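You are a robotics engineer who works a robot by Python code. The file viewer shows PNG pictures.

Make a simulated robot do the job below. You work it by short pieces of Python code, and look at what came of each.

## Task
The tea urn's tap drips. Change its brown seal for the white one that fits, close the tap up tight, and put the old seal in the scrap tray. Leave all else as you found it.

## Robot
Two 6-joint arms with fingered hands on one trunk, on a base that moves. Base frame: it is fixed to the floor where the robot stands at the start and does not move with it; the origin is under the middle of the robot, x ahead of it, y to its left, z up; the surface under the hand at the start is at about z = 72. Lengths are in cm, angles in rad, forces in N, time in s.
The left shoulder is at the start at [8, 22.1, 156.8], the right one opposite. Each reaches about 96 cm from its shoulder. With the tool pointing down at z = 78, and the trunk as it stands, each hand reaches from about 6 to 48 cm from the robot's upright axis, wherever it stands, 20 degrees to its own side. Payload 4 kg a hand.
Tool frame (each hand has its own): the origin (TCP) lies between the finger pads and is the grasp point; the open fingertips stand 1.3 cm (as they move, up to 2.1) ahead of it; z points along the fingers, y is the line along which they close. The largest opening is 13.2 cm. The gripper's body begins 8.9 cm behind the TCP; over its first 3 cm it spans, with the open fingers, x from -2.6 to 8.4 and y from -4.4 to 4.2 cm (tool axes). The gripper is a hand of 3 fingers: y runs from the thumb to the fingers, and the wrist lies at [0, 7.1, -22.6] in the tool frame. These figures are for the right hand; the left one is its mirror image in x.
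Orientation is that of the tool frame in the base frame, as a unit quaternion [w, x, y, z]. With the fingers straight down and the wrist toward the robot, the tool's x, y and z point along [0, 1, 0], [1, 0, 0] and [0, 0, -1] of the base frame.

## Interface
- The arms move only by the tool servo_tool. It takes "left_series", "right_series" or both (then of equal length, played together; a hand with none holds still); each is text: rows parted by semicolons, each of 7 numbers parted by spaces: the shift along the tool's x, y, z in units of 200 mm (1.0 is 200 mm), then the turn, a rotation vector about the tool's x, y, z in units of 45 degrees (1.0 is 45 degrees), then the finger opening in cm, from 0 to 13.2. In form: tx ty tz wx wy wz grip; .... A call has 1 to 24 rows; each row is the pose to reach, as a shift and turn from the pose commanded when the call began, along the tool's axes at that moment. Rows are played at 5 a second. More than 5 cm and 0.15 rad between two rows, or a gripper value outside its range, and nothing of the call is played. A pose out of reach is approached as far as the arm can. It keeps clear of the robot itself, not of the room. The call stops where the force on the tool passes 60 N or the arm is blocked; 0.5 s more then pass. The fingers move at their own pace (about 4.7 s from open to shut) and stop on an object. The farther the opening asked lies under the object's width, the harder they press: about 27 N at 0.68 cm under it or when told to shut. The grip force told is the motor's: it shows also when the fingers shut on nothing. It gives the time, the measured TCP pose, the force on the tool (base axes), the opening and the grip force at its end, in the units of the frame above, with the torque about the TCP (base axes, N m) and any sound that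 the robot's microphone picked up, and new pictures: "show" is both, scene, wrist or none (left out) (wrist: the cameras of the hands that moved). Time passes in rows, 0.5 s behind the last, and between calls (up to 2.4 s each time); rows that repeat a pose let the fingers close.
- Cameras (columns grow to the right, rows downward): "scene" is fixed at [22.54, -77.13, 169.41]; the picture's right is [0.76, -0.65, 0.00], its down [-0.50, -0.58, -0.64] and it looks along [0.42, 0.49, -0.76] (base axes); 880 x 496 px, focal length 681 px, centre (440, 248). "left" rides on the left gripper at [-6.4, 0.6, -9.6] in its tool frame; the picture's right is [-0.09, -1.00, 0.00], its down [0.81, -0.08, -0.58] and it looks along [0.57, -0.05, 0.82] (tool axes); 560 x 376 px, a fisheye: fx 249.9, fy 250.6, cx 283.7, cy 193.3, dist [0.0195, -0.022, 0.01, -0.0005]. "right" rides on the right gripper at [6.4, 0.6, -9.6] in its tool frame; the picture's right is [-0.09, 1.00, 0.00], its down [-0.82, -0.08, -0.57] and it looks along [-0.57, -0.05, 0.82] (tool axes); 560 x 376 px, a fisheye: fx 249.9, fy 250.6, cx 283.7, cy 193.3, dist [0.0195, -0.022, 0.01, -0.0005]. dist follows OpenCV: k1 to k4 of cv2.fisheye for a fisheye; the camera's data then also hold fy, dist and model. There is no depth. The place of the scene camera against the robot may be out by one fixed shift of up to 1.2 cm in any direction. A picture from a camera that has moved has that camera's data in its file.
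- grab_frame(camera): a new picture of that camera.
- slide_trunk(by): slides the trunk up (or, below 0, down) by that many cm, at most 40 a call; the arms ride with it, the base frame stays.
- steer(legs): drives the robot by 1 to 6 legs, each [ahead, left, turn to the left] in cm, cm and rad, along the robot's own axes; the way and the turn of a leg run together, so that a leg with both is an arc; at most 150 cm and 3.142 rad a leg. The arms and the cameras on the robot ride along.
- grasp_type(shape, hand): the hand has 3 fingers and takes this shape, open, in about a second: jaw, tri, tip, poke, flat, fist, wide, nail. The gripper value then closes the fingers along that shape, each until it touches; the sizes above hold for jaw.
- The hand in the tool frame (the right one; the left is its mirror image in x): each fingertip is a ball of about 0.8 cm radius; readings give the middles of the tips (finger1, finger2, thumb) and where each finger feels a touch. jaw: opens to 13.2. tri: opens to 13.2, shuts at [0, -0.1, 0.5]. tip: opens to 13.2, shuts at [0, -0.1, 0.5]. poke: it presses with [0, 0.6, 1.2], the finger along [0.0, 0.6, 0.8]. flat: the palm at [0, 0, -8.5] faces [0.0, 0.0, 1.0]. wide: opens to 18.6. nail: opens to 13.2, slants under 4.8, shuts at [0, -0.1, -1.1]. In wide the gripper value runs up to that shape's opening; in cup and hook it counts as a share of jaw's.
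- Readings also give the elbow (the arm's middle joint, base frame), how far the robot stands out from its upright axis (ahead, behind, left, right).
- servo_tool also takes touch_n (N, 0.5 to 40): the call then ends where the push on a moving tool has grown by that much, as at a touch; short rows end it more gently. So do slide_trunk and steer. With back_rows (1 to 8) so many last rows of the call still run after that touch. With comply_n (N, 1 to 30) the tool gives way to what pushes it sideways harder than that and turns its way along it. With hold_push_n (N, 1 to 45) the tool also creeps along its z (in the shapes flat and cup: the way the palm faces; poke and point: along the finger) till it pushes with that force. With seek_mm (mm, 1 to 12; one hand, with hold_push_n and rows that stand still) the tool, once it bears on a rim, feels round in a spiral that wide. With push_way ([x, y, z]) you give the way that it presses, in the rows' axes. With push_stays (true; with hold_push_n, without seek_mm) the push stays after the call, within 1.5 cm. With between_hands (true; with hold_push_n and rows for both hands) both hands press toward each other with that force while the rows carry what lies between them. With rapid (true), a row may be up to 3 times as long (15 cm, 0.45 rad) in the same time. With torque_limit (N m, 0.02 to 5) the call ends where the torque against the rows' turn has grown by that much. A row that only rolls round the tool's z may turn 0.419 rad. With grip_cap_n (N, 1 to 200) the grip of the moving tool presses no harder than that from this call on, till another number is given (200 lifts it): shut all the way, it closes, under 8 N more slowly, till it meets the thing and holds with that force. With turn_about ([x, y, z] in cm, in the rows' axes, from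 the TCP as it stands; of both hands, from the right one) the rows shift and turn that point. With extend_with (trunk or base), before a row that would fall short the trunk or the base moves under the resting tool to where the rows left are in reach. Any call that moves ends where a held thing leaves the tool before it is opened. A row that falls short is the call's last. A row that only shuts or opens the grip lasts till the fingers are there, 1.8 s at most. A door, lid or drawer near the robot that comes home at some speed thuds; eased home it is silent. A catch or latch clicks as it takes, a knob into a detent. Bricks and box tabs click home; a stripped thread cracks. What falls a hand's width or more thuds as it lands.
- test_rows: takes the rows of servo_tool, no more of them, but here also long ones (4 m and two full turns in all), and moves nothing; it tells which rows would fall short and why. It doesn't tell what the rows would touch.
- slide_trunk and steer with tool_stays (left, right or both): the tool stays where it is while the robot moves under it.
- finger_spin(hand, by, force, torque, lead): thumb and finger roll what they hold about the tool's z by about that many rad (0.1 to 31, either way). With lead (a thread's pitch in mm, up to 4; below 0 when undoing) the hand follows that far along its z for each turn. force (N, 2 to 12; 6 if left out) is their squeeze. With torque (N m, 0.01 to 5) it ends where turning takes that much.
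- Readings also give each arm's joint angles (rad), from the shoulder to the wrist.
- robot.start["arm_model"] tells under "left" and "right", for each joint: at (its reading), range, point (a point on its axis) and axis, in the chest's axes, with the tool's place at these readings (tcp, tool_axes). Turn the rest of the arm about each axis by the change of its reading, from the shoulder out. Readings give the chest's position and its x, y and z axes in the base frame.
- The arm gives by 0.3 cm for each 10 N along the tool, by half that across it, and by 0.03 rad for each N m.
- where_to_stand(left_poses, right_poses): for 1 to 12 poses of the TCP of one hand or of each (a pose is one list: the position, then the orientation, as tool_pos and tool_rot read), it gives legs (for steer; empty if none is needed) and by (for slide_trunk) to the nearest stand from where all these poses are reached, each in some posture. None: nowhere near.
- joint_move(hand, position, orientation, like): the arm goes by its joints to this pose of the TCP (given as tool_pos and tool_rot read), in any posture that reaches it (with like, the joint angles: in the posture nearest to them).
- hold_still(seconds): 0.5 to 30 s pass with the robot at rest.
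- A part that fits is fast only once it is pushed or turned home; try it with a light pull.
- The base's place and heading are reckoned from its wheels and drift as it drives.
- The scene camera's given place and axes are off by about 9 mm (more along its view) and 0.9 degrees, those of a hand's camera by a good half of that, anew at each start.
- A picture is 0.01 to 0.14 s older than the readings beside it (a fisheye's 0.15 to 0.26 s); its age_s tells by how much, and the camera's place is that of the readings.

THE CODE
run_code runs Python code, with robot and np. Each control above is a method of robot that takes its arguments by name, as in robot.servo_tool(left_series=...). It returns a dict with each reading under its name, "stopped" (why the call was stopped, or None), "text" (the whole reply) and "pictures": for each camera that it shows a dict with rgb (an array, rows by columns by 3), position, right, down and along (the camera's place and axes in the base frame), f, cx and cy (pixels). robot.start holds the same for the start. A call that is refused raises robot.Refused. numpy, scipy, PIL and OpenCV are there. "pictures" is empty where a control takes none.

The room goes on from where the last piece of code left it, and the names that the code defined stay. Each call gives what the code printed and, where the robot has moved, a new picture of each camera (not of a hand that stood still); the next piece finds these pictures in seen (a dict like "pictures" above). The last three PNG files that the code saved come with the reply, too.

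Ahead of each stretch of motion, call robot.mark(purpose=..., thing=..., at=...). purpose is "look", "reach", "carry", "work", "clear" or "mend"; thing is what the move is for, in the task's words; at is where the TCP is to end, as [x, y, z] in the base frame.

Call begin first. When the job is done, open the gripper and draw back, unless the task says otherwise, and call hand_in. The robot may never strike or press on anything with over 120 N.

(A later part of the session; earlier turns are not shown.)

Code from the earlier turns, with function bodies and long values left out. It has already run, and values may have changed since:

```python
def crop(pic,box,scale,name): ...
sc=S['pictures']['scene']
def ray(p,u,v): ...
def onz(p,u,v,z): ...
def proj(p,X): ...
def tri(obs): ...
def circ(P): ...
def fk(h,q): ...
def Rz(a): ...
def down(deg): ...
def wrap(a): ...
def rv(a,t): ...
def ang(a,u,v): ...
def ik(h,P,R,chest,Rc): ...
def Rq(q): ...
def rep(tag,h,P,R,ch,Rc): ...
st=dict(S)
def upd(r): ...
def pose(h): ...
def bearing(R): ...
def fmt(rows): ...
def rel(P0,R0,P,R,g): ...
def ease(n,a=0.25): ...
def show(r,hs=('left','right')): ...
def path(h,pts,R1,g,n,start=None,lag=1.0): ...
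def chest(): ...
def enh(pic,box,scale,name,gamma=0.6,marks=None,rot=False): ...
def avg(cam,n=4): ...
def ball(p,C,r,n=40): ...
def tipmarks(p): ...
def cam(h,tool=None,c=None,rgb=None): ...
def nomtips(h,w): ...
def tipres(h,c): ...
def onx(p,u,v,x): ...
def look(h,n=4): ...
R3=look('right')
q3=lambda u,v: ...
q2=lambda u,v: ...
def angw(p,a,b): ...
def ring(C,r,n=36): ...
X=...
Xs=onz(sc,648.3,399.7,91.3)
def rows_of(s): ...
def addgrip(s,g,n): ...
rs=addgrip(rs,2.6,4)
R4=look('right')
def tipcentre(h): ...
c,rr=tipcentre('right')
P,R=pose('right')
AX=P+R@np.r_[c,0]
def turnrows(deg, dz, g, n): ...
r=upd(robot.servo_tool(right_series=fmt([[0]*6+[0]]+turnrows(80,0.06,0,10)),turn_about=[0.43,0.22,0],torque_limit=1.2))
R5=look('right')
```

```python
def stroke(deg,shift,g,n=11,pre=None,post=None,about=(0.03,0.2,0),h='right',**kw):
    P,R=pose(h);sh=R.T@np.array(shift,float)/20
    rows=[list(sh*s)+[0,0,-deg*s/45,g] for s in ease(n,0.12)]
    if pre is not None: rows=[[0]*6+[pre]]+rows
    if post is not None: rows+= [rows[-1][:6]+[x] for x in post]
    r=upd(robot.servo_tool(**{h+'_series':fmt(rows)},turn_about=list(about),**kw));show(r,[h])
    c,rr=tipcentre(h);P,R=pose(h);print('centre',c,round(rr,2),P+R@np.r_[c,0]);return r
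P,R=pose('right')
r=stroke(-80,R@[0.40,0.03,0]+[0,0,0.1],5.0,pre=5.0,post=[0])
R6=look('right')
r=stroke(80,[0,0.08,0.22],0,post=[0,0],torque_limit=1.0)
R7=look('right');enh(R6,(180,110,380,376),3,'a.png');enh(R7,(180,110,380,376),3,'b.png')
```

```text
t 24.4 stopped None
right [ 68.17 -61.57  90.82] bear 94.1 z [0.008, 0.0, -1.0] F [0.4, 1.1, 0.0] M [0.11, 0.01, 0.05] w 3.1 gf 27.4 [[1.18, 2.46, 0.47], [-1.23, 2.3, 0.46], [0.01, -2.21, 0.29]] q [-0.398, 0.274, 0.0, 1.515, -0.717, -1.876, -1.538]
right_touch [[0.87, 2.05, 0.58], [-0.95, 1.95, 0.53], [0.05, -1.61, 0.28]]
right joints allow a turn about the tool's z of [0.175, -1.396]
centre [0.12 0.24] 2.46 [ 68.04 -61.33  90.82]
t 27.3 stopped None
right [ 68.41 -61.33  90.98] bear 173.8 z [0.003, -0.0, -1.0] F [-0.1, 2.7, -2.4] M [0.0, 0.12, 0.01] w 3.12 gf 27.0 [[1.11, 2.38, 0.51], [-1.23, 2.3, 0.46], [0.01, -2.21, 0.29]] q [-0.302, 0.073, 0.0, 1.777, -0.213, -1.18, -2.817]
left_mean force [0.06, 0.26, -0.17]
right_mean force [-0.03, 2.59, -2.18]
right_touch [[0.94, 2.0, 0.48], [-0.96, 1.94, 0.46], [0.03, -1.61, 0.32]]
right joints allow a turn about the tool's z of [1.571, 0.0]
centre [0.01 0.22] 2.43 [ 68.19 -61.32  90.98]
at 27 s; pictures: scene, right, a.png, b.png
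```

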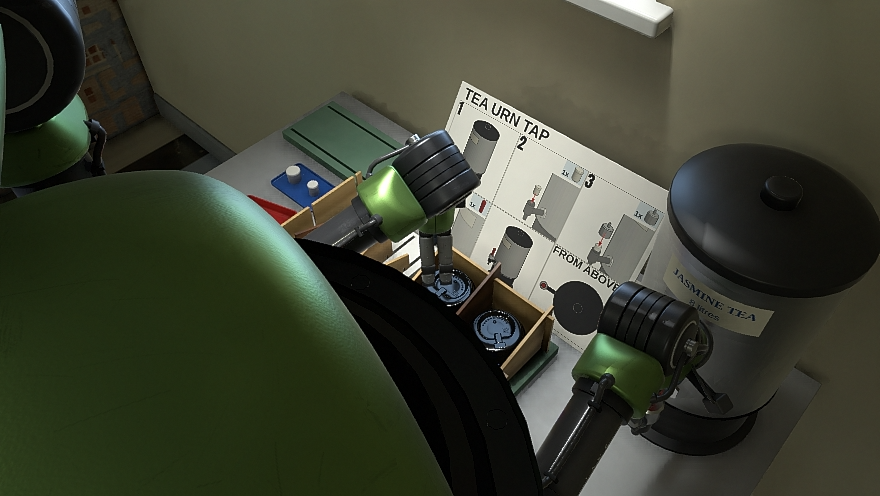

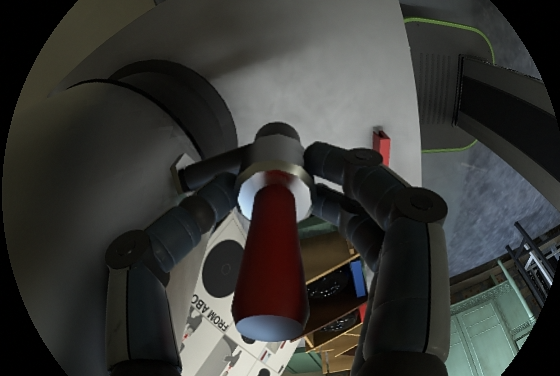

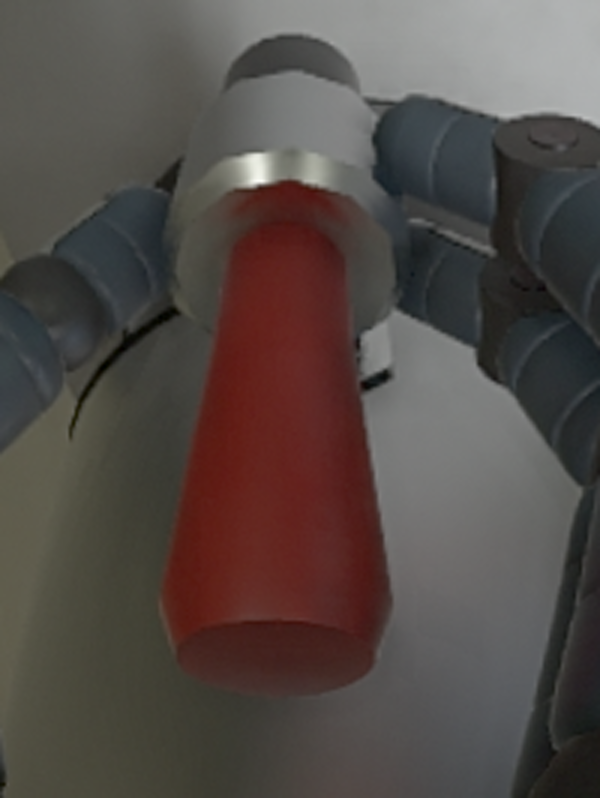

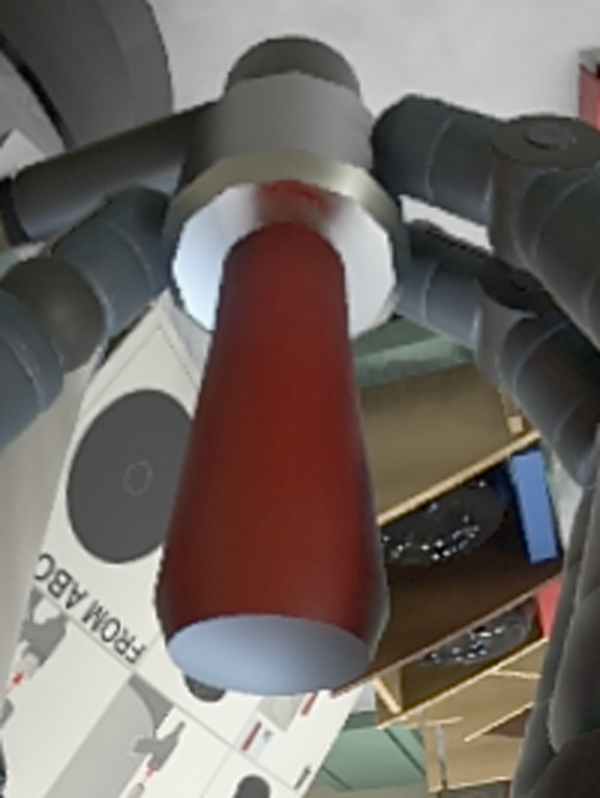

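```python
def unscrew():
    r=stroke(-80,[0,-0.10,-0.26],4.6,pre=4.6,post=[0])
    if r['stopped']: return r
    return stroke(80,[0,0.11,0.32],0,post=[0,0],torque_limit=1.0)
r=unscrew()
R8=look('right');enh(R8,(180,110,380,376),3,'a.png')
```

```text
t 32.8 stopped None
right [ 68.2  -61.62  90.68] bear 93.7 z [0.004, 0.002, -1.0] F [0.5, -1.0, -0.3] M [0.09, -0.01, -0.05] w 3.19 gf 26.9 [[1.11, 2.38, 0.51], [-1.17, 2.4, 0.56], [0.01, -2.21, 0.29]] q [-0.396, 0.276, 0.0, 1.508, -0.714, -1.878, -1.527]
right_touch [[0.91, 2.03, 0.51], [-0.89, 1.89, 0.43], [-0.06, -1.63, 0.33]]
right joints allow a turn about the tool's z of [0.175, -1.396]
centre [-0.05  0.23] 2.44 [ 68.23 -61.39  90.68]
t 35.5 stopped None
right [ 68.38 -61.38  90.7 ] bear 173.7 z [0.003, -0.003, -1.0] F [-0.8, 1.1, -8.8] M [0.01, 0.08, -0.02] w 3.11 gf 26.7 [[1.11, 2.38, 0.51], [-1.12, 2.25, 0.56], [0.01, -2.21, 0.29]] q [-0.305, 0.072, 0.0, 1.775, -0.222, -1.18, -2.812]
left_mean force [0.01, -0.19, -0.15]
right_mean force [-0.16, 0.86, -9.44]
right_touch [[0.96, 1.93, 0.54], [-0.83, 1.96, 0.49], [0.04, -1.61, 0.32]]
right joints allow a turn about the tool's z of [1.571, 0.0]
centre [0.12 0.19] 2.4 [ 68.18 -61.48  90.7 ]
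at 35 s; pictures: scene, a.png
```

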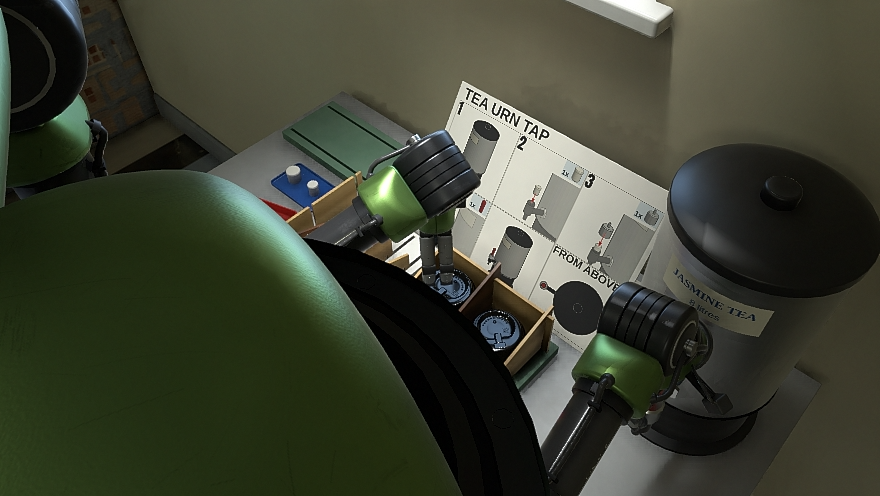

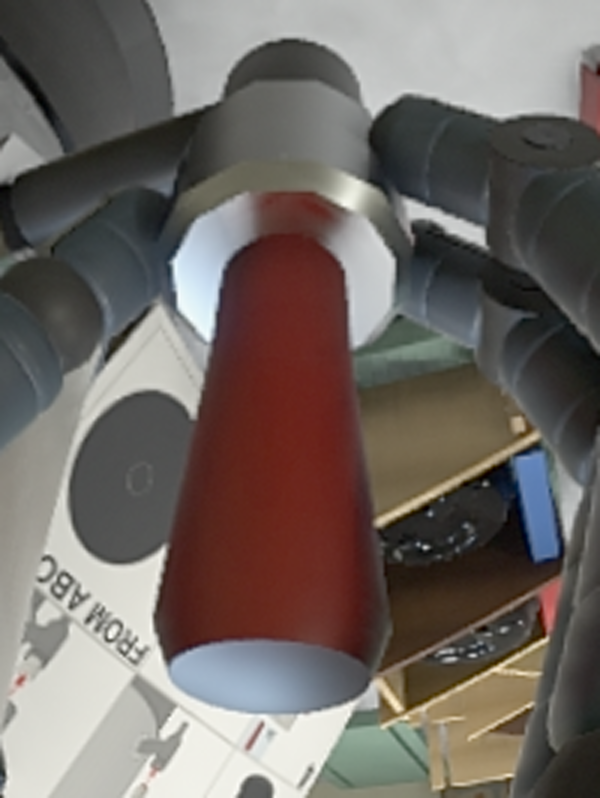

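```python
total=240
def unscrew(back=0.17):
    r=stroke(-80,[0,-0.11,-back],4.6,pre=4.6,post=[0])
    if r['stopped']: return r
    return stroke(80,[0,0.11,0.22],0,post=[0,0],torque_limit=1.0)
for i in range(3):
    r=unscrew();total+=80
    print('TOTAL',total)
    if r['stopped'] or r['right_mean force'][2]>-2.5 or np.hypot(*r['right_mean force'][:2])>6: break
R9=look('right');enh(R9,(180,110,380,376),3,'a.png')
```

```text
t 41.0 stopped None
right [ 68.21 -61.69  90.93] bear 93.8 z [0.008, 0.002, -1.0] F [1.2, 0.0, 0.0] M [0.04, 0.01, -0.01] w 3.19 gf 19.0 [[1.22, 2.44, 0.51], [-1.18, 2.42, 0.5], [-0.01, -2.2, 0.33]] q [-0.396, 0.274, 0.0, 1.518, -0.716, -1.88, -1.536]
right_touch [[0.97, 2.0, 0.51], [-0.92, 2.01, 0.46], [0.08, -1.65, 0.37]]
right joints allow a turn about the tool's z of [0.175, -1.396]
centre [0.04 0.27] 2.47 [ 68.15 -61.42  90.93]
t 43.8 stopped None
right [ 68.48 -61.34  91.12] bear 173.5 z [-0.001, 0.004, -1.0] F [-0.2, 3.3, -2.4] M [-0.01, 0.08, -0.04] w 3.1 gf 27.1 [[1.22, 2.44, 0.51], [-1.18, 2.42, 0.5], [-0.01, -2.2, 0.33]] q [-0.302, 0.073, 0.0, 1.78, -0.211, -1.183, -2.817]
left_mean force [-0.04, 0.03, -0.28]
right_mean force [0.42, 3.52, -2.86]
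right_touch [[0.99, 1.99, 0.51], [-0.89, 1.91, 0.5], [0.17, -1.72, 0.4]]
right joints allow a turn about the tool's z of [1.571, 0.0]
centre [0.04 0.27] 2.47 [ 68.21 -61.35  91.12]
TOTAL 320
t 49.1 stopped None
right [ 68.3  -61.53  90.98] bear 93.8 z [0.004, 0.002, -1.0] F [0.2, 0.1, 1.0] M [0.06, -0.02, 0.03] w 3.19 gf 19.1 [[1.22, 2.44, 0.51], [-1.21, 2.24, 0.46], [0.01, -2.27, 0.34]] q [-0.398, 0.278, 0.0, 1.515, -0.717, -1.885, -1.536]
right_touch [[0.9, 1.96, 0.54], [-0.88, 1.75, 0.52], [0.01, -1.79, 0.31]]
right joints allow a turn about the tool's z of [0.175, -1.396]
centre [0.18 0.2 ] 2.47 [ 68.11 -61.35  90.98]
t 52.1 stopped None
right [ 68.47 -61.32  91.02] bear 173.8 z [0.0, 0.0, -1.0] F [-1.6, 3.5, -4.0] M [0.01, 0.12, -0.08] w 3.09 gf 27.2 [[1.24, 2.39, 0.54], [-1.21, 2.24, 0.46], [-0.01, -2.18, 0.28]] q [-0.302, 0.075, 0.0, 1.782, -0.209, -1.187, -2.82]
left_mean force [0.32, -0.7, -0.07]
right_mean force [-1.32, 3.95, -3.33]
right_touch [[0.9, 1.93, 0.46], [-0.9, 1.73, 0.48], [-0.01, -1.68, 0.33]]
right joints allow a turn about the tool's z of [1.571, 0.0]
centre [0.14 0.23] 2.42 [ 68.22 -61.44  91.02]
TOTAL 400
t 57.5 stopped None
right [ 68.15 -61.55  91.1 ] bear 93.6 z [0.004, -0.002, -1.0] F [-0.2, 0.2, -0.3] M [0.12, 0.03, 0.0] w 3.13 gf 19.4 [[1.24, 2.39, 0.54], [-1.21, 2.24, 0.46], [0.02, -2.2, 0.23]] q [-0.398, 0.278, 0.0, 1.515, -0.721, -1.887, -1.534]
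right_touch [[0.92, 1.99, 0.43], [-0.85, 1.93, 0.46], [-0.05, -1.7, 0.25]]
right joints allow a turn about the tool's z of [0.175, -1.396]
centre [0.14 0.22] 2.43 [ 67.99 -61.33  91.1 ]
t 60.3 stopped None
right [ 68.42 -61.27  91.09] bear 173.5 z [-0.003, 0.0, -1.0] F [0.6, 2.1, -2.4] M [-0.01, 0.07, -0.03] w 3.05 gf 26.9 [[1.24, 2.39, 0.54], [-1.21, 2.24, 0.46], [-0.05, -2.22, 0.28]] q [-0.302, 0.075, 0.0, 1.782, -0.215, -1.19, -2.815]
left_mean force [0.03, -0.05, -0.07]
right_mean force [0.36, 3.06, -2.98]
right_touch [[0.92, 1.96, 0.54], [-0.83, 1.81, 0.46], [-0.1, -1.74, 0.26]]
right joints allow a turn about the tool's z of [1.571, 0.0]
centre [0.14 0.21] 2.44 [ 68.19 -61.39  91.09]
TOTAL 480
at 60 s; pictures: scene, right, a.png
```

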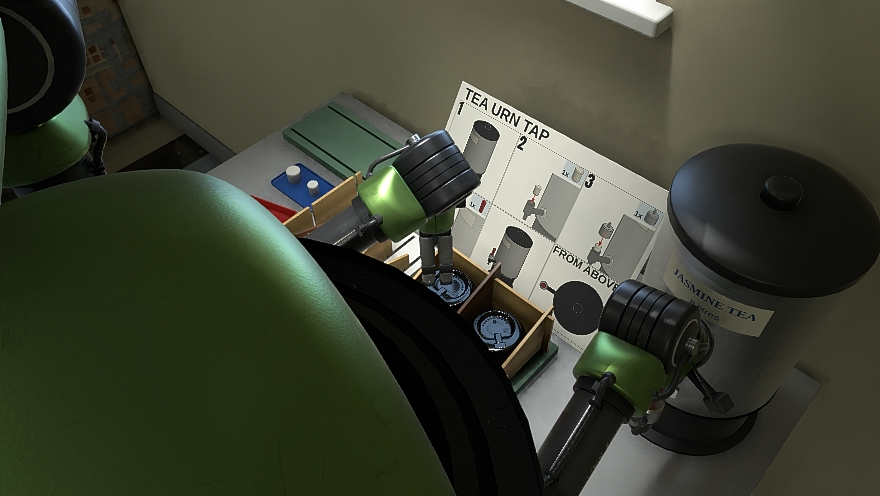

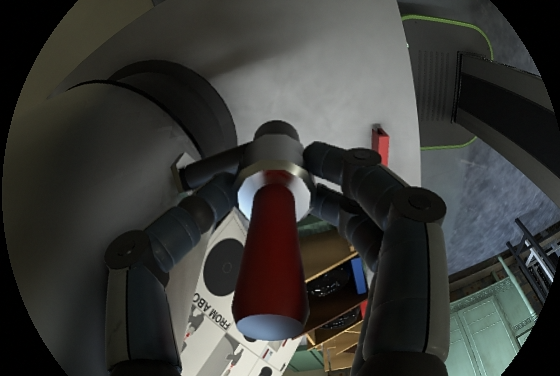

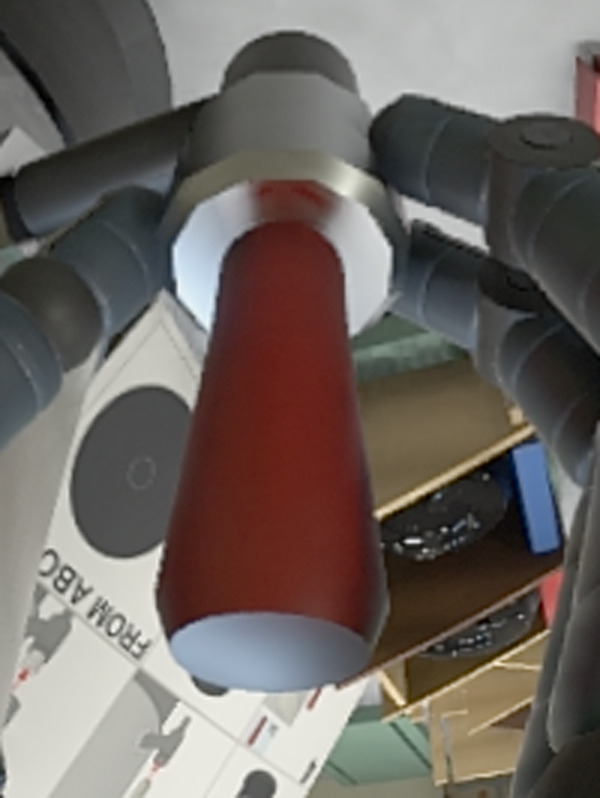

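```python
def lin(h,d,g,n,post=0,eas=False,**kw):
    P,R=pose(h);sh=R.T@np.array(d,float)/20
    ss=ease(n) if eas else np.arange(1,n+1)/n
    rows=[list(sh*s)+[0,0,0,g] for s in ss];rows+=[rows[-1]]*post
    r=upd(robot.servo_tool(**{h+'_series':fmt(rows)},**kw));show(r,[h]);return r
seat_pose=pose('right')
P,R=pose('right')
zs=[0.08,0.16,0.24,0.32,0.42,0.55,0.75,1.0]
r=upd(robot.servo_tool(right_series=fmt([list(R.T@[0,0.04,z]/20)+[0,0,0,0] for z in zs]),touch_n=5));show(r,['right'])
R10=look('right');enh(R10,(180,110,380,376),3,'a.png')
```

```text
t 61.8 stopped stopped in row 5 (right hand): the force on the tool changed by as much as was asked; the commanded pose now lies on the row's line, as far along as the tool got
right [ 68.42 -61.27  91.07] bear 173.5 z [0.0, 0.003, -1.0] F [0.6, 1.5, 0.2] M [0.05, 0.12, -0.02] w 3.05 gf 27.6 [[1.24, 2.39, 0.54], [-1.21, 2.24, 0.46], [-0.05, -2.22, 0.28]] q [-0.302, 0.075, 0.0, 1.78, -0.213, -1.187, -2.815]
right_touch [[0.92, 1.83, 0.51], [-0.92, 1.82, 0.51], [-0.12, -1.65, 0.3]]
right joints allow a turn about the tool's z of [1.571, 0.0]
stopped in row 5 (right hand) the force on the tool changed by as much as was asked; the commanded pose now lies on the row's line, as far along as the tool got
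at 62 s; pictures: scene, a.png
```

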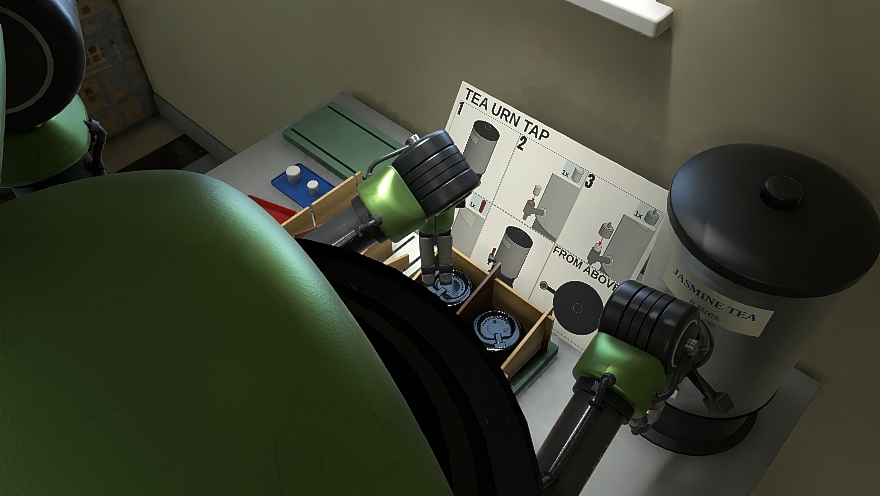

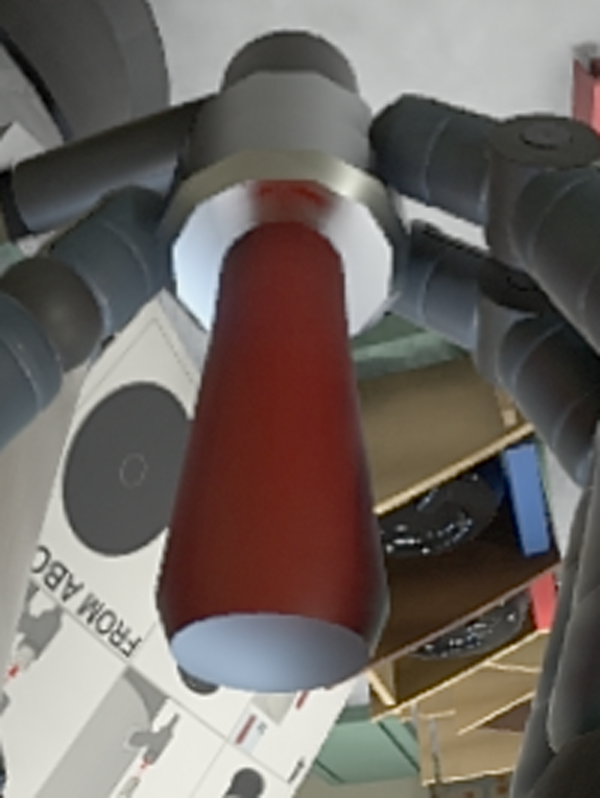

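```python
def unscrew(back=0.19,by=0.15):
    r=stroke(-80,[0,-by,-back],4.6,pre=4.6,post=[0])
    if r['stopped']: return r
    return stroke(80,[0,0.15,0.27],0,post=[0,0],torque_limit=1.0)
for i in range(3):
    r=unscrew(back=0.0 if i==0 else 0.19);total+=80
    print('TOTAL',total)
    if r['stopped'] or r['right_mean force'][2]>-2.3 or np.hypot(*r['right_mean force'][:2])>6: break
R11=look('right');enh(R11,(180,110,380,376),3,'a.png')
```

```text
t 67.2 stopped None
right [ 68.14 -61.71  91.  ] bear 93.8 z [0.004, 0.0, -1.0] F [1.1, -0.6, 1.0] M [0.11, -0.01, 0.04] w 3.14 gf 27.2 [[1.18, 2.46, 0.46], [-1.21, 2.51, 0.51], [-0.05, -2.22, 0.28]] q [-0.396, 0.276, 0.0, 1.52, -0.719, -1.887, -1.538]
right_touch [[0.92, 2.1, 0.58], [-1.0, 1.97, 0.55], [0.09, -1.59, 0.37]]
right joints allow a turn about the tool's z of [0.175, -1.396]
centre [-0.06  0.28] 2.5 [ 68.18 -61.42  91.  ]
t 70.0 stopped None
right [ 68.33 -61.44  91.21] bear 173.5 z [0.003, -0.003, -1.0] F [1.0, 0.5, -3.5] M [0.01, 0.11, -0.03] w 3.12 gf 27.4 [[1.18, 2.46, 0.46], [-1.27, 2.47, 0.52], [-0.05, -2.22, 0.28]] q [-0.304, 0.075, 0.0, 1.782, -0.22, -1.187, -2.815]
left_mean force [-0.16, 0.45, 0.37]
right_mean force [0.42, -0.75, -3.35]
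right_touch [[0.9, 2.05, 0.47], [-0.98, 2.05, 0.55], [0.09, -1.54, 0.3]]
right joints allow a turn about the tool's z of [1.571, 0.0]
centre [-0.05  0.28] 2.5 [ 68.06 -61.35  91.21]
TOTAL 560
t 75.0 stopped None
right [ 68.23 -61.75  91.12] bear 93.9 z [0.004, 0.0, -1.0] F [0.5, 1.1, 0.3] M [0.05, 0.02, -0.01] w 3.2 gf 19.3 [[1.18, 2.46, 0.46], [-1.27, 2.47, 0.52], [-0.05, -2.22, 0.28]] q [-0.396, 0.274, 0.0, 1.524, -0.721, -1.885, -1.541]
right_touch [[0.84, 2.05, 0.52], [-0.84, 1.83, 0.49], [0.02, -1.53, 0.27]]
right joints allow a turn about the tool's z of [0.175, -1.396]
centre [-0.05  0.28] 2.5 [ 68.26 -61.46  91.12]
t 77.8 stopped None
right [ 68.35 -61.37  91.26] bear 173.5 z [-0.001, -0.001, -1.0] F [0.2, -1.2, -4.9] M [0.03, 0.06, 0.0] w 3.05 gf 27.3 [[1.19, 2.39, 0.47], [-1.17, 2.35, 0.46], [-0.05, -2.22, 0.28]] q [-0.305, 0.079, 0.0, 1.784, -0.218, -1.196, -2.815]
left_mean force [0.0, -0.14, -0.12]
right_mean force [0.24, -0.55, -4.78]
right_touch [[0.88, 2.03, 0.49], [-0.84, 1.88, 0.5], [0.04, -1.55, 0.33]]
right joints allow a turn about the tool's z of [1.571, 0.0]
centre [0.05 0.23] 2.45 [ 68.12 -61.39  91.26]
TOTAL 640
t 83.2 stopped None
right [ 68.16 -61.48  91.15] bear 93.7 z [0.004, 0.006, -1.0] F [0.4, 0.7, -0.4] M [0.07, 0.02, -0.04] w 3.15 gf 18.8 [[1.19, 2.39, 0.47], [-1.17, 2.35, 0.46], [-0.01, -2.18, 0.29]] q [-0.396, 0.274, 0.0, 1.522, -0.716, -1.885, -1.536]
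right_touch [[1.03, 1.83, 0.51], [-0.82, 1.87, 0.51], [-0.11, -1.62, 0.29]]
right joints allow a turn about the tool's z of [0.175, -1.396]
centre [0.05 0.25] 2.43 [ 68.1  -61.24  91.15]
t 86.0 stopped None
right [ 68.32 -61.33  91.28] bear 173.4 z [0.004, -0.002, -1.0] F [-3.0, -0.9, -9.3] M [-0.01, 0.12, -0.02] w 3.14 gf 26.9 [[1.18, 2.3, 0.54], [-1.17, 2.35, 0.46], [-0.01, -2.18, 0.29]] q [-0.305, 0.073, 0.0, 1.787, -0.22, -1.19, -2.813]
left_mean force [0.24, -0.17, 0.33]
right_mean force [-2.49, -0.5, -8.29]
right_touch [[0.93, 1.91, 0.49], [-0.74, 1.82, 0.5], [-0.08, -1.66, 0.29]]
right joints allow a turn about the tool's z of [1.571, 0.0]
centre [-0.04  0.23] 2.41 [ 68.1  -61.26  91.28]
TOTAL 720
at 86 s; pictures: scene, a.png
```

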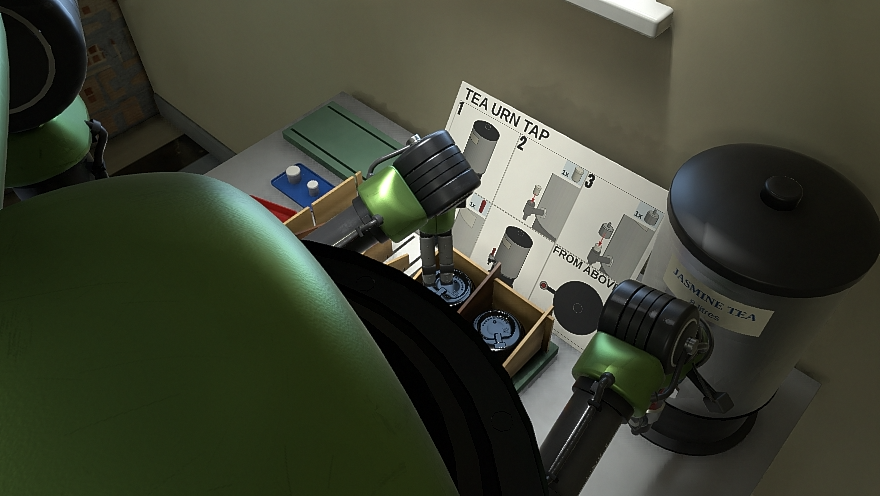

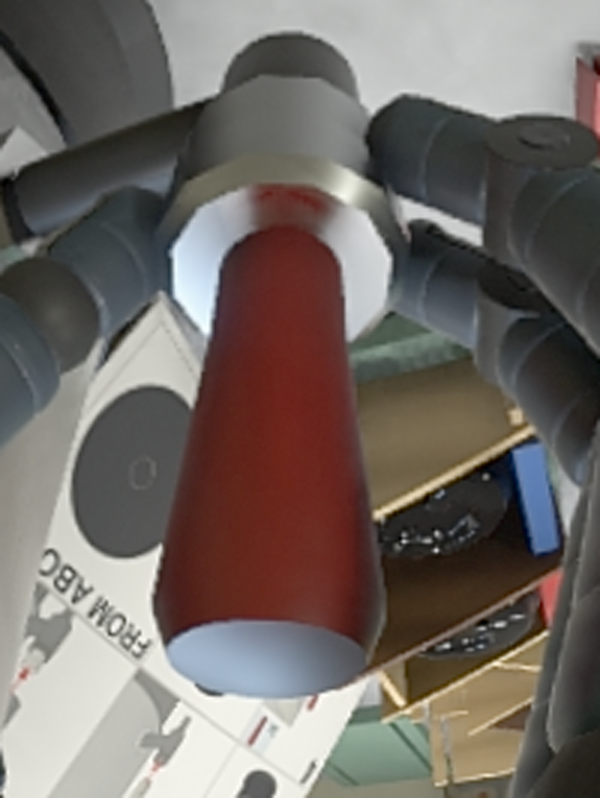

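```python
def leverz(C):
    a=C['rgb'];red=(a[...,0]-a[...,2]);col=red[290:345,268:276].mean(1)
    k=np.argmin(np.diff(col));g=-np.diff(col)[k-1:k+2];v=290+k+1+(g[2]-g[0])/g.sum()
    c=circ(C['raw']['tips'])[0];return round(v,1),round(C['tool'][0][2]+v/33+c[0]*0.41,2)
print([leverz(C) for C in (R5,R7,R8,R9,R11)])
for i in range(3):
    r=unscrew(back=0.22);total+=80
    R12=look('right');print('TOTAL',total,leverz(R12))
    if r['stopped'] or r['right_mean force'][2]>-2.3 or np.hypot(*r['right_mean force'][:2])>6: break
enh(R12,(180,110,380,376),3,'a.png')
```

```text
[(np.float64(318.1), np.float64(100.4)), (np.float64(315.0), np.float64(100.53)), (np.float64(323.8), np.float64(100.56)), (np.float64(314.1), np.float64(100.67)), (np.float64(317.0), np.float64(100.87))]
t 91.3 stopped None
right [ 68.47 -61.69  91.26] bear 93.7 z [0.002, 0.0, -1.0] F [1.0, 1.6, -0.5] M [0.12, 0.0, 0.01] w 3.12 gf 27.1 [[1.22, 2.61, 0.46], [-1.18, 2.44, 0.49], [0.02, -2.11, 0.29]] q [-0.394, 0.281, 0.0, 1.518, -0.719, -1.888, -1.543]
right_touch [[1.07, 2.14, 0.58], [-0.78, 1.96, 0.52], [0.01, -1.53, 0.35]]
right joints allow a turn about the tool's z of [0.175, -1.396]
centre [0.17 0.36] 2.48 [ 68.27 -61.34  91.26]
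t 94.3 stopped None
right [ 68.35 -61.19  91.34] bear 173.5 z [0.002, 0.004, -1.0] F [3.4, 3.7, -2.1] M [0.02, 0.09, -0.05] w 3.1 gf 27.3 [[1.18, 2.51, 0.59], [-1.21, 2.32, 0.53], [-0.02, -2.21, 0.3]] q [-0.304, 0.073, 0.0, 1.791, -0.215, -1.192, -2.813]
left_mean force [-0.15, 0.1, -0.24]
right_mean force [3.56, 3.91, -2.53]
right_touch [[1.08, 1.9, 0.51], [-0.9, 1.91, 0.46], [0.09, -1.63, 0.29]]
right joints allow a turn about the tool's z of [1.571, 0.0]
centre [0.16 0.26] 2.47 [ 68.08 -61.32  91.34]
TOTAL 800 (np.float64(308.9), np.float64(100.77))
t 100.0 stopped None
right [ 68.24 -61.71  91.33] bear 93.9 z [0.006, 0.002, -1.0] F [0.4, -1.9, -0.5] M [0.08, 0.01, -0.01] w 2.95 gf 19.0 [[1.18, 2.51, 0.59], [-1.26, 2.38, 0.5], [-0.14, -2.22, 0.42]] q [-0.396, 0.278, 0.0, 1.525, -0.719, -1.887, -1.543]
right_touch [[0.93, 2.0, 0.57], [-0.91, 1.9, 0.51], [-0.01, -1.59, 0.44]]
right joints allow a turn about the tool's z of [0.175, -1.396]
centre [0.08 0.27] 2.5 [ 68.15 -61.45  91.33]
t 102.8 stopped None
right [ 68.45 -61.29  91.47] bear 173.5 z [-0.004, -0.001, -1.0] F [-1.8, 0.8, -4.2] M [0.02, 0.14, -0.05] w 3.0 gf 26.9 [[1.18, 2.51, 0.59], [-1.22, 2.32, 0.54], [-0.01, -2.22, 0.27]] q [-0.304, 0.08, 0.0, 1.784, -0.215, -1.199, -2.819]
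left_mean force [-0.29, 0.19, -0.16]
right_mean force [-0.41, 0.26, -3.63]
right_touch [[0.92, 1.94, 0.47], [-0.88, 1.88, 0.53], [0.0, -1.63, 0.3]]
right joints allow a turn about the tool's z of [1.571, 0.0]
centre [0.15 0.25] 2.48 [ 68.18 -61.41  91.47]
TOTAL 880 (np.float64(312.0), np.float64(100.99))
t 108.3 stopped None
right [ 68.36 -61.57  91.19] bear 93.9 z [0.006, 0.002, -1.0] F [1.1, 0.9, 0.5] M [0.05, 0.01, -0.05] w 3.27 gf 18.8 [[1.18, 2.51, 0.59], [-1.22, 2.32, 0.54], [-0.01, -2.22, 0.27]] q [-0.396, 0.278, 0.0, 1.525, -0.721, -1.885, -1.543]
right_touch [[0.93, 2.12, 0.47], [-0.87, 2.02, 0.55], [0.0, -1.62, 0.21]]
right joints allow a turn about the tool's z of [0.175, -1.396]
centre [0.15 0.25] 2.48 [ 68.19 -61.33  91.19]
t 111.1 stopped None
right [ 68.32 -61.2   91.39] bear 173.8 z [-0.001, 0.001, -1.0] F [2.0, 1.4, -2.4] M [0.03, 0.07, -0.03] w 3.25 gf 27.2 [[1.18, 2.51, 0.59], [-1.22, 2.32, 0.54], [-0.01, -2.22, 0.27]] q [-0.304, 0.077, 0.0, 1.787, -0.213, -1.197, -2.819]
left_mean force [-0.2, 0.05, -0.25]
right_mean force [2.64, 2.43, -1.86]
right_touch [[0.96, 2.05, 0.49], [-0.83, 1.94, 0.51], [0.07, -1.71, 0.28]]
right joints allow a turn about the tool's z of [1.571, 0.0]
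centre [0.15 0.25] 2.48 [ 68.05 -61.32  91.39]
TOTAL 960 (np.float64(313.8), np.float64(100.96))
at 111 s; pictures: scene, a.png
```

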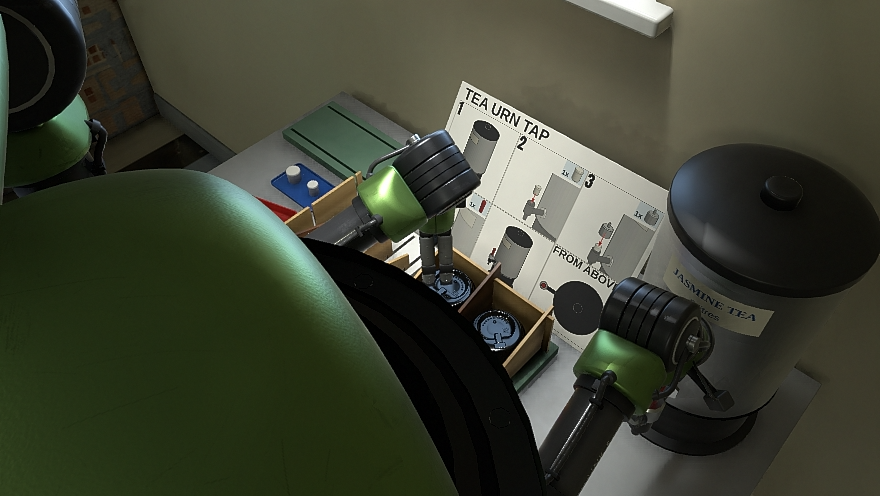

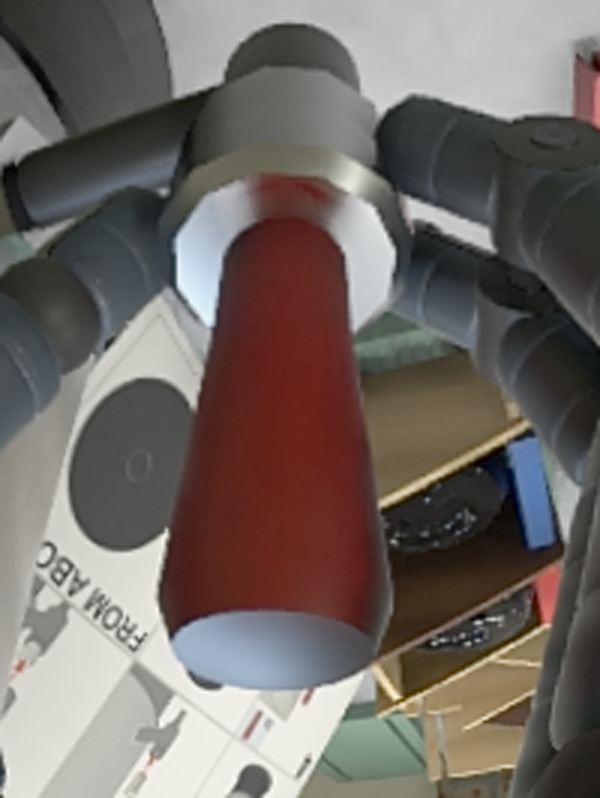

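```python
def trylift():
    global seat_pose
    seat_pose=pose('right');P,R=seat_pose
    F=np.array(st['right_mean force']);off=np.clip(F[:2]*0.015,-.08,.08)
    zs=[0.08,0.16,0.24,0.32,0.42,0.55,0.75,1.0]
    r=upd(robot.servo_tool(right_series=fmt([list(R.T@[off[0],off[1],z]/20)+[0,0,0,0] for z in zs]),touch_n=5));show(r,['right']);return r
r=trylift()
R13=look('right');enh(R13,(180,90,380,376),3,'a.png');print(leverz(R13))
```

```text
t 112.6 stopped stopped in row 5 (right hand): the force on the tool changed by as much as was asked; the commanded pose now lies on the row's line, as far along as the tool got
right [ 68.31 -61.19  91.37] bear 173.8 z [0.0, 0.003, -1.0] F [2.1, 1.5, -0.2] M [0.01, 0.03, -0.01] w 3.25 gf 26.3 [[1.18, 2.51, 0.59], [-1.22, 2.32, 0.54], [-0.01, -2.22, 0.27]] q [-0.305, 0.077, 0.0, 1.787, -0.213, -1.194, -2.819]
right_touch [[0.98, 1.96, 0.48], [-0.73, 1.95, 0.61], [0.04, -1.72, 0.35]]
right joints allow a turn about the tool's z of [1.571, 0.0]
stopped in row 5 (right hand) the force on the tool changed by as much as was asked; the commanded pose now lies on the row's line, as far along as the tool got
(np.float64(313.0), np.float64(100.92))
at 113 s; pictures: scene, a.png
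```

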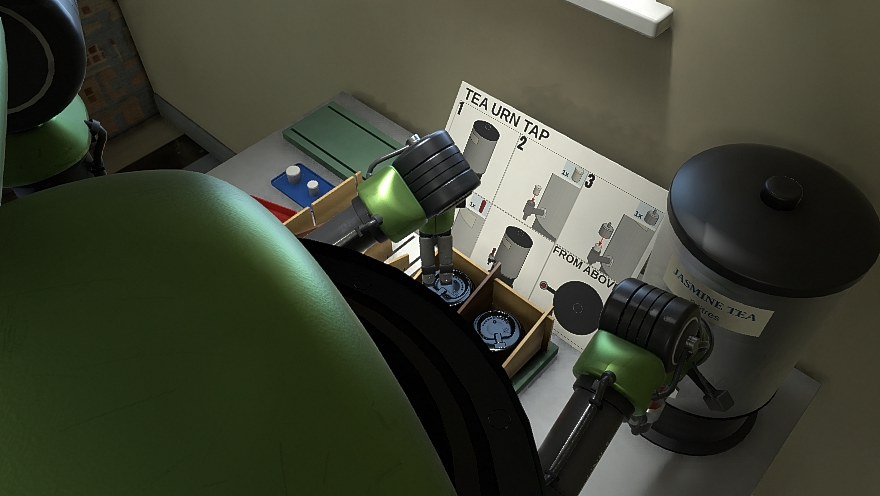

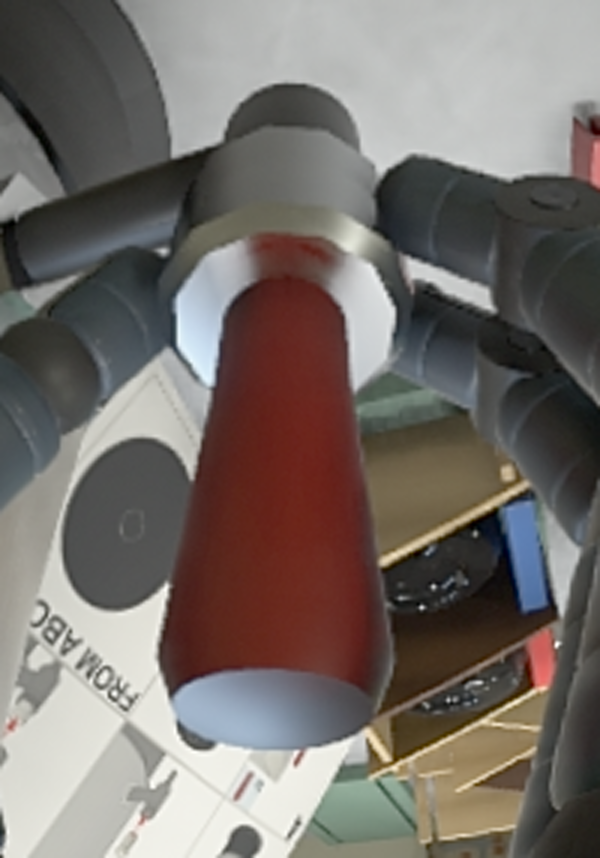

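```python
def unscrew(back=0.19,by=0.16,up=0.34):
    r=stroke(-80,[0,-by,-back],4.6,pre=4.6,post=[0])
    if r['stopped']: return r
    return stroke(80,[0,0.16,up],0,post=[0,0],torque_limit=1.0)
hist=[]
for i in range(3):
    r=unscrew(back=0.05 if i==0 else 0.30);total+=80
    R12=look('right');hist.append((total,R12,avg('scene')));print('TOTAL',total,leverz(R12))
    if r['stopped'] or r['right_mean force'][2]>-2.5 or np.hypot(*r['right_mean force'][:2])>7: break
enh(R12,(180,90,380,376),3,'a.png')
```

```text
t 117.6 stopped None
right [ 68.36 -61.64  91.48] bear 93.9 z [0.006, 0.002, -1.0] F [1.2, 0.0, 0.0] M [0.07, 0.02, -0.03] w 3.09 gf 27.0 [[1.23, 2.58, 0.52], [-1.25, 2.43, 0.5], [0.08, -2.09, 0.3]] q [-0.394, 0.281, 0.0, 1.522, -0.719, -1.887, -1.543]
right_touch [[1.16, 2.04, 0.52], [-0.75, 1.92, 0.5], [0.17, -1.46, 0.27]]
right joints allow a turn about the tool's z of [0.175, -1.396]
centre [0.12 0.38] 2.47 [ 68.22 -61.27  91.48]
t 120.4 stopped None
right [ 68.45 -61.16  91.42] bear 173.7 z [-0.003, 0.0, -1.0] F [1.6, 3.6, -6.6] M [0.03, -0.02, 0.01] w 3.08 gf 26.7 [[1.23, 2.58, 0.52], [-1.15, 2.31, 0.46], [0.08, -2.09, 0.3]] q [-0.305, 0.08, 0.0, 1.787, -0.213, -1.203, -2.819]
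left_mean force [-0.06, -0.06, 0.32]
right_mean force [1.6, 3.36, -6.42]
right_touch [[1.05, 2.11, 0.59], [-0.93, 1.89, 0.47], [0.06, -1.64, 0.33]]
right joints allow a turn about the tool's z of [1.571, 0.0]
centre [0.28 0.34] 2.44 [ 68.08 -61.4   91.42]
TOTAL 1040 (np.float64(310.0), np.float64(100.93))
t 126.2 stopped None
right [ 68.25 -61.69  91.47] bear 93.8 z [0.008, 0.002, -1.0] F [0.7, -1.4, -0.4] M [0.06, 0.03, 0.01] w 2.92 gf 19.3 [[1.21, 2.55, 0.49], [-1.15, 2.31, 0.46], [0.0, -2.22, 0.42]] q [-0.398, 0.279, 0.0, 1.525, -0.723, -1.892, -1.541]
right_touch [[0.86, 2.06, 0.42], [-0.87, 1.79, 0.45], [0.0, -1.6, 0.36]]
right joints allow a turn about the tool's z of [0.175, -1.396]
centre [0.25 0.25] 2.49 [ 67.98 -61.45  91.47]
t 129.2 stopped None
right [ 68.51 -61.41  91.86] bear 173.7 z [0.001, -0.001, -1.0] F [-0.9, 0.5, -0.3] M [-0.02, 0.01, 0.03] w 2.95 gf 26.9 [[1.21, 2.55, 0.49], [-1.15, 2.31, 0.46], [0.01, -2.11, 0.3]] q [-0.302, 0.082, 0.0, 1.794, -0.213, -1.208, -2.824]
left_mean force [0.1, 0.35, 0.29]
right_mean force [-0.05, 0.03, -0.17]
right_touch [[0.94, 2.15, 0.49], [-0.9, 1.83, 0.48], [-0.02, -1.58, 0.42]]
right joints allow a turn about the tool's z of [1.571, 0.0]
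centre [0.25 0.31] 2.44 [ 68.17 -61.62  91.86]
TOTAL 1120 (np.float64(311.9), np.float64(101.41))
at 129 s; pictures: scene, right, a.png
```

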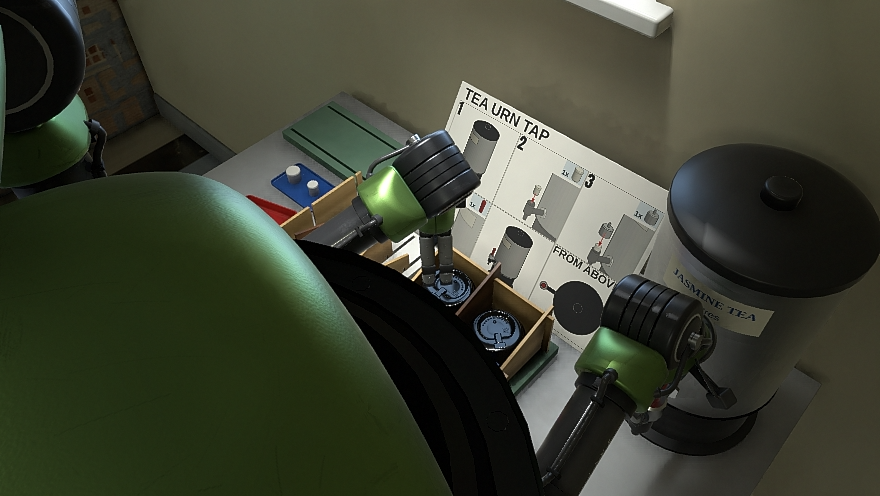

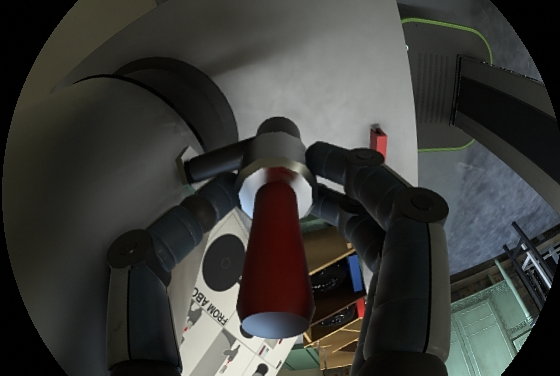

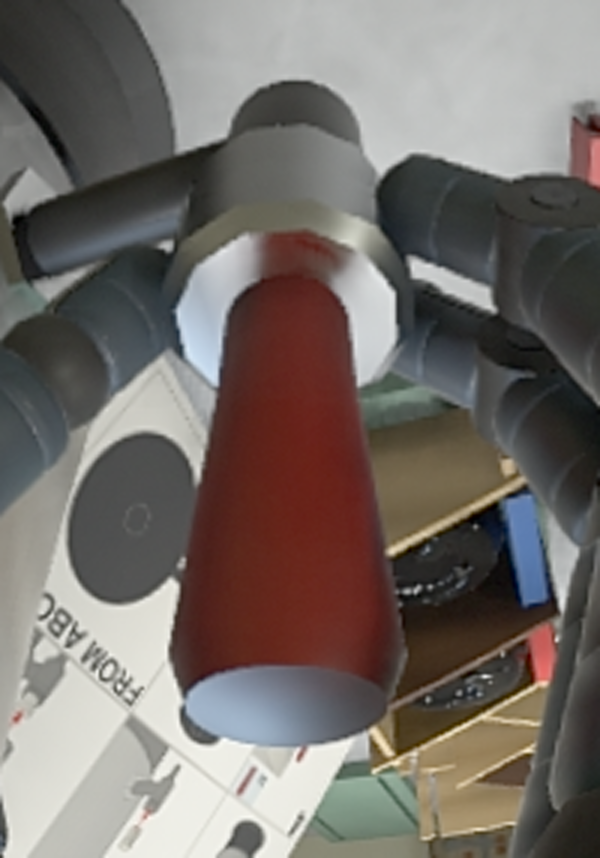

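```python
seat_pose=pose('right');Rseat=R12
P,R=seat_pose
park=np.array([64,-84,95.6])
ch,Rc=chest()
rep('park','right',park,down(172),ch,Rc)
for a in (-120,-135,-150): rep('L%d'%a,'left',[68.2,-61.4,95],down(a),ch,Rc)
robot.mark(purpose='carry',thing="tap's bonnet (lift off, hold aside)",at=park.tolist())
zs=[0.2,0.5,0.9,1.4,1.9,2.4,2.9,3.4]
r=upd(robot.servo_tool(right_series=fmt([list(R.T@[0,0,z]/20)+[0,0,0,0] for z in zs]),touch_n=6));show(r,['right'])
Rup=look('right');enh(Rup,(180,60,380,376),3,'a.png');up_pose=pose('right')
if not r['stopped']:
    r=upd(robot.servo_tool(right_series=path('right',[park],None,0,10)));show(r,['right'])
    Rpark=look('right');enh(Rpark,(150,230,330,376),6,'b.png')
    sc4=avg('scene');enh(sc4,(615,370,685,440),12,'c.png')
```

```text
park [ 0.28  0.05  0.    1.94  0.16 -1.31  2.91] m0.09 alt-0.12 slack25.2 el [ 26.57 -70.84 107.68]
L-120 [-0.73  0.57  0.    1.17 -0.7  -1.9  -1.44] m0.11 alt0.11 slack8.1 el [ 41.53 -42.13 115.5 ]
L-135 [-0.74  0.51  0.    1.26 -0.71 -1.76 -1.67] m0.24 alt0.24 slack9.7 el [ 40.29 -40.95 114.21]
L-150 [-0.73  0.46  0.    1.35 -0.68 -1.62 -1.89] m0.38 alt0.38 slack11.4 el [ 39.19 -39.65 113.07]
t 131.4 stopped None
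right [ 68.52 -61.36  95.19] bear 173.7 z [0.001, -0.001, -1.0] F [-0.7, -0.5, 0.4] M [-0.04, -0.04, 0.0] w 2.98 gf 26.8 [[1.21, 2.55, 0.49], [-1.15, 2.31, 0.46], [0.01, -2.11, 0.3]] q [-0.3, 0.101, 0.0, 1.868, -0.206, -1.299, -2.845]
right_touch [[0.92, 2.09, 0.48], [-0.89, 1.81, 0.47], [-0.04, -1.58, 0.35]]
right joints allow a turn about the tool's z of [1.396, 0.0]
t 132.7 stopped None
right [ 66.99 -68.69  95.2 ] bear 173.8 z [0.002, 0.004, -1.0] F [-0.9, -0.4, -0.7] M [0.0, 0.01, 0.02] w 2.98 gf 26.7 [[1.21, 2.55, 0.49], [-1.15, 2.31, 0.46], [0.01, -2.11, 0.3]] q [-0.122, 0.045, 0.0, 1.936, -0.087, -1.285, -3.014]
right_touch [[0.9, 2.05, 0.52], [-0.92, 1.7, 0.46], [0.05, -1.61, 0.45]]
right hand out of reach, approached as far as the arm can row 4 (row 4: joint 6 at its end (1 is at the shoulder); short by 1.1 cm and 0.0 rad)
right joints allow a turn about the tool's z of [1.571, 0.0]
at 133 s; pictures: scene, right, a.png, b.png, c.png
```

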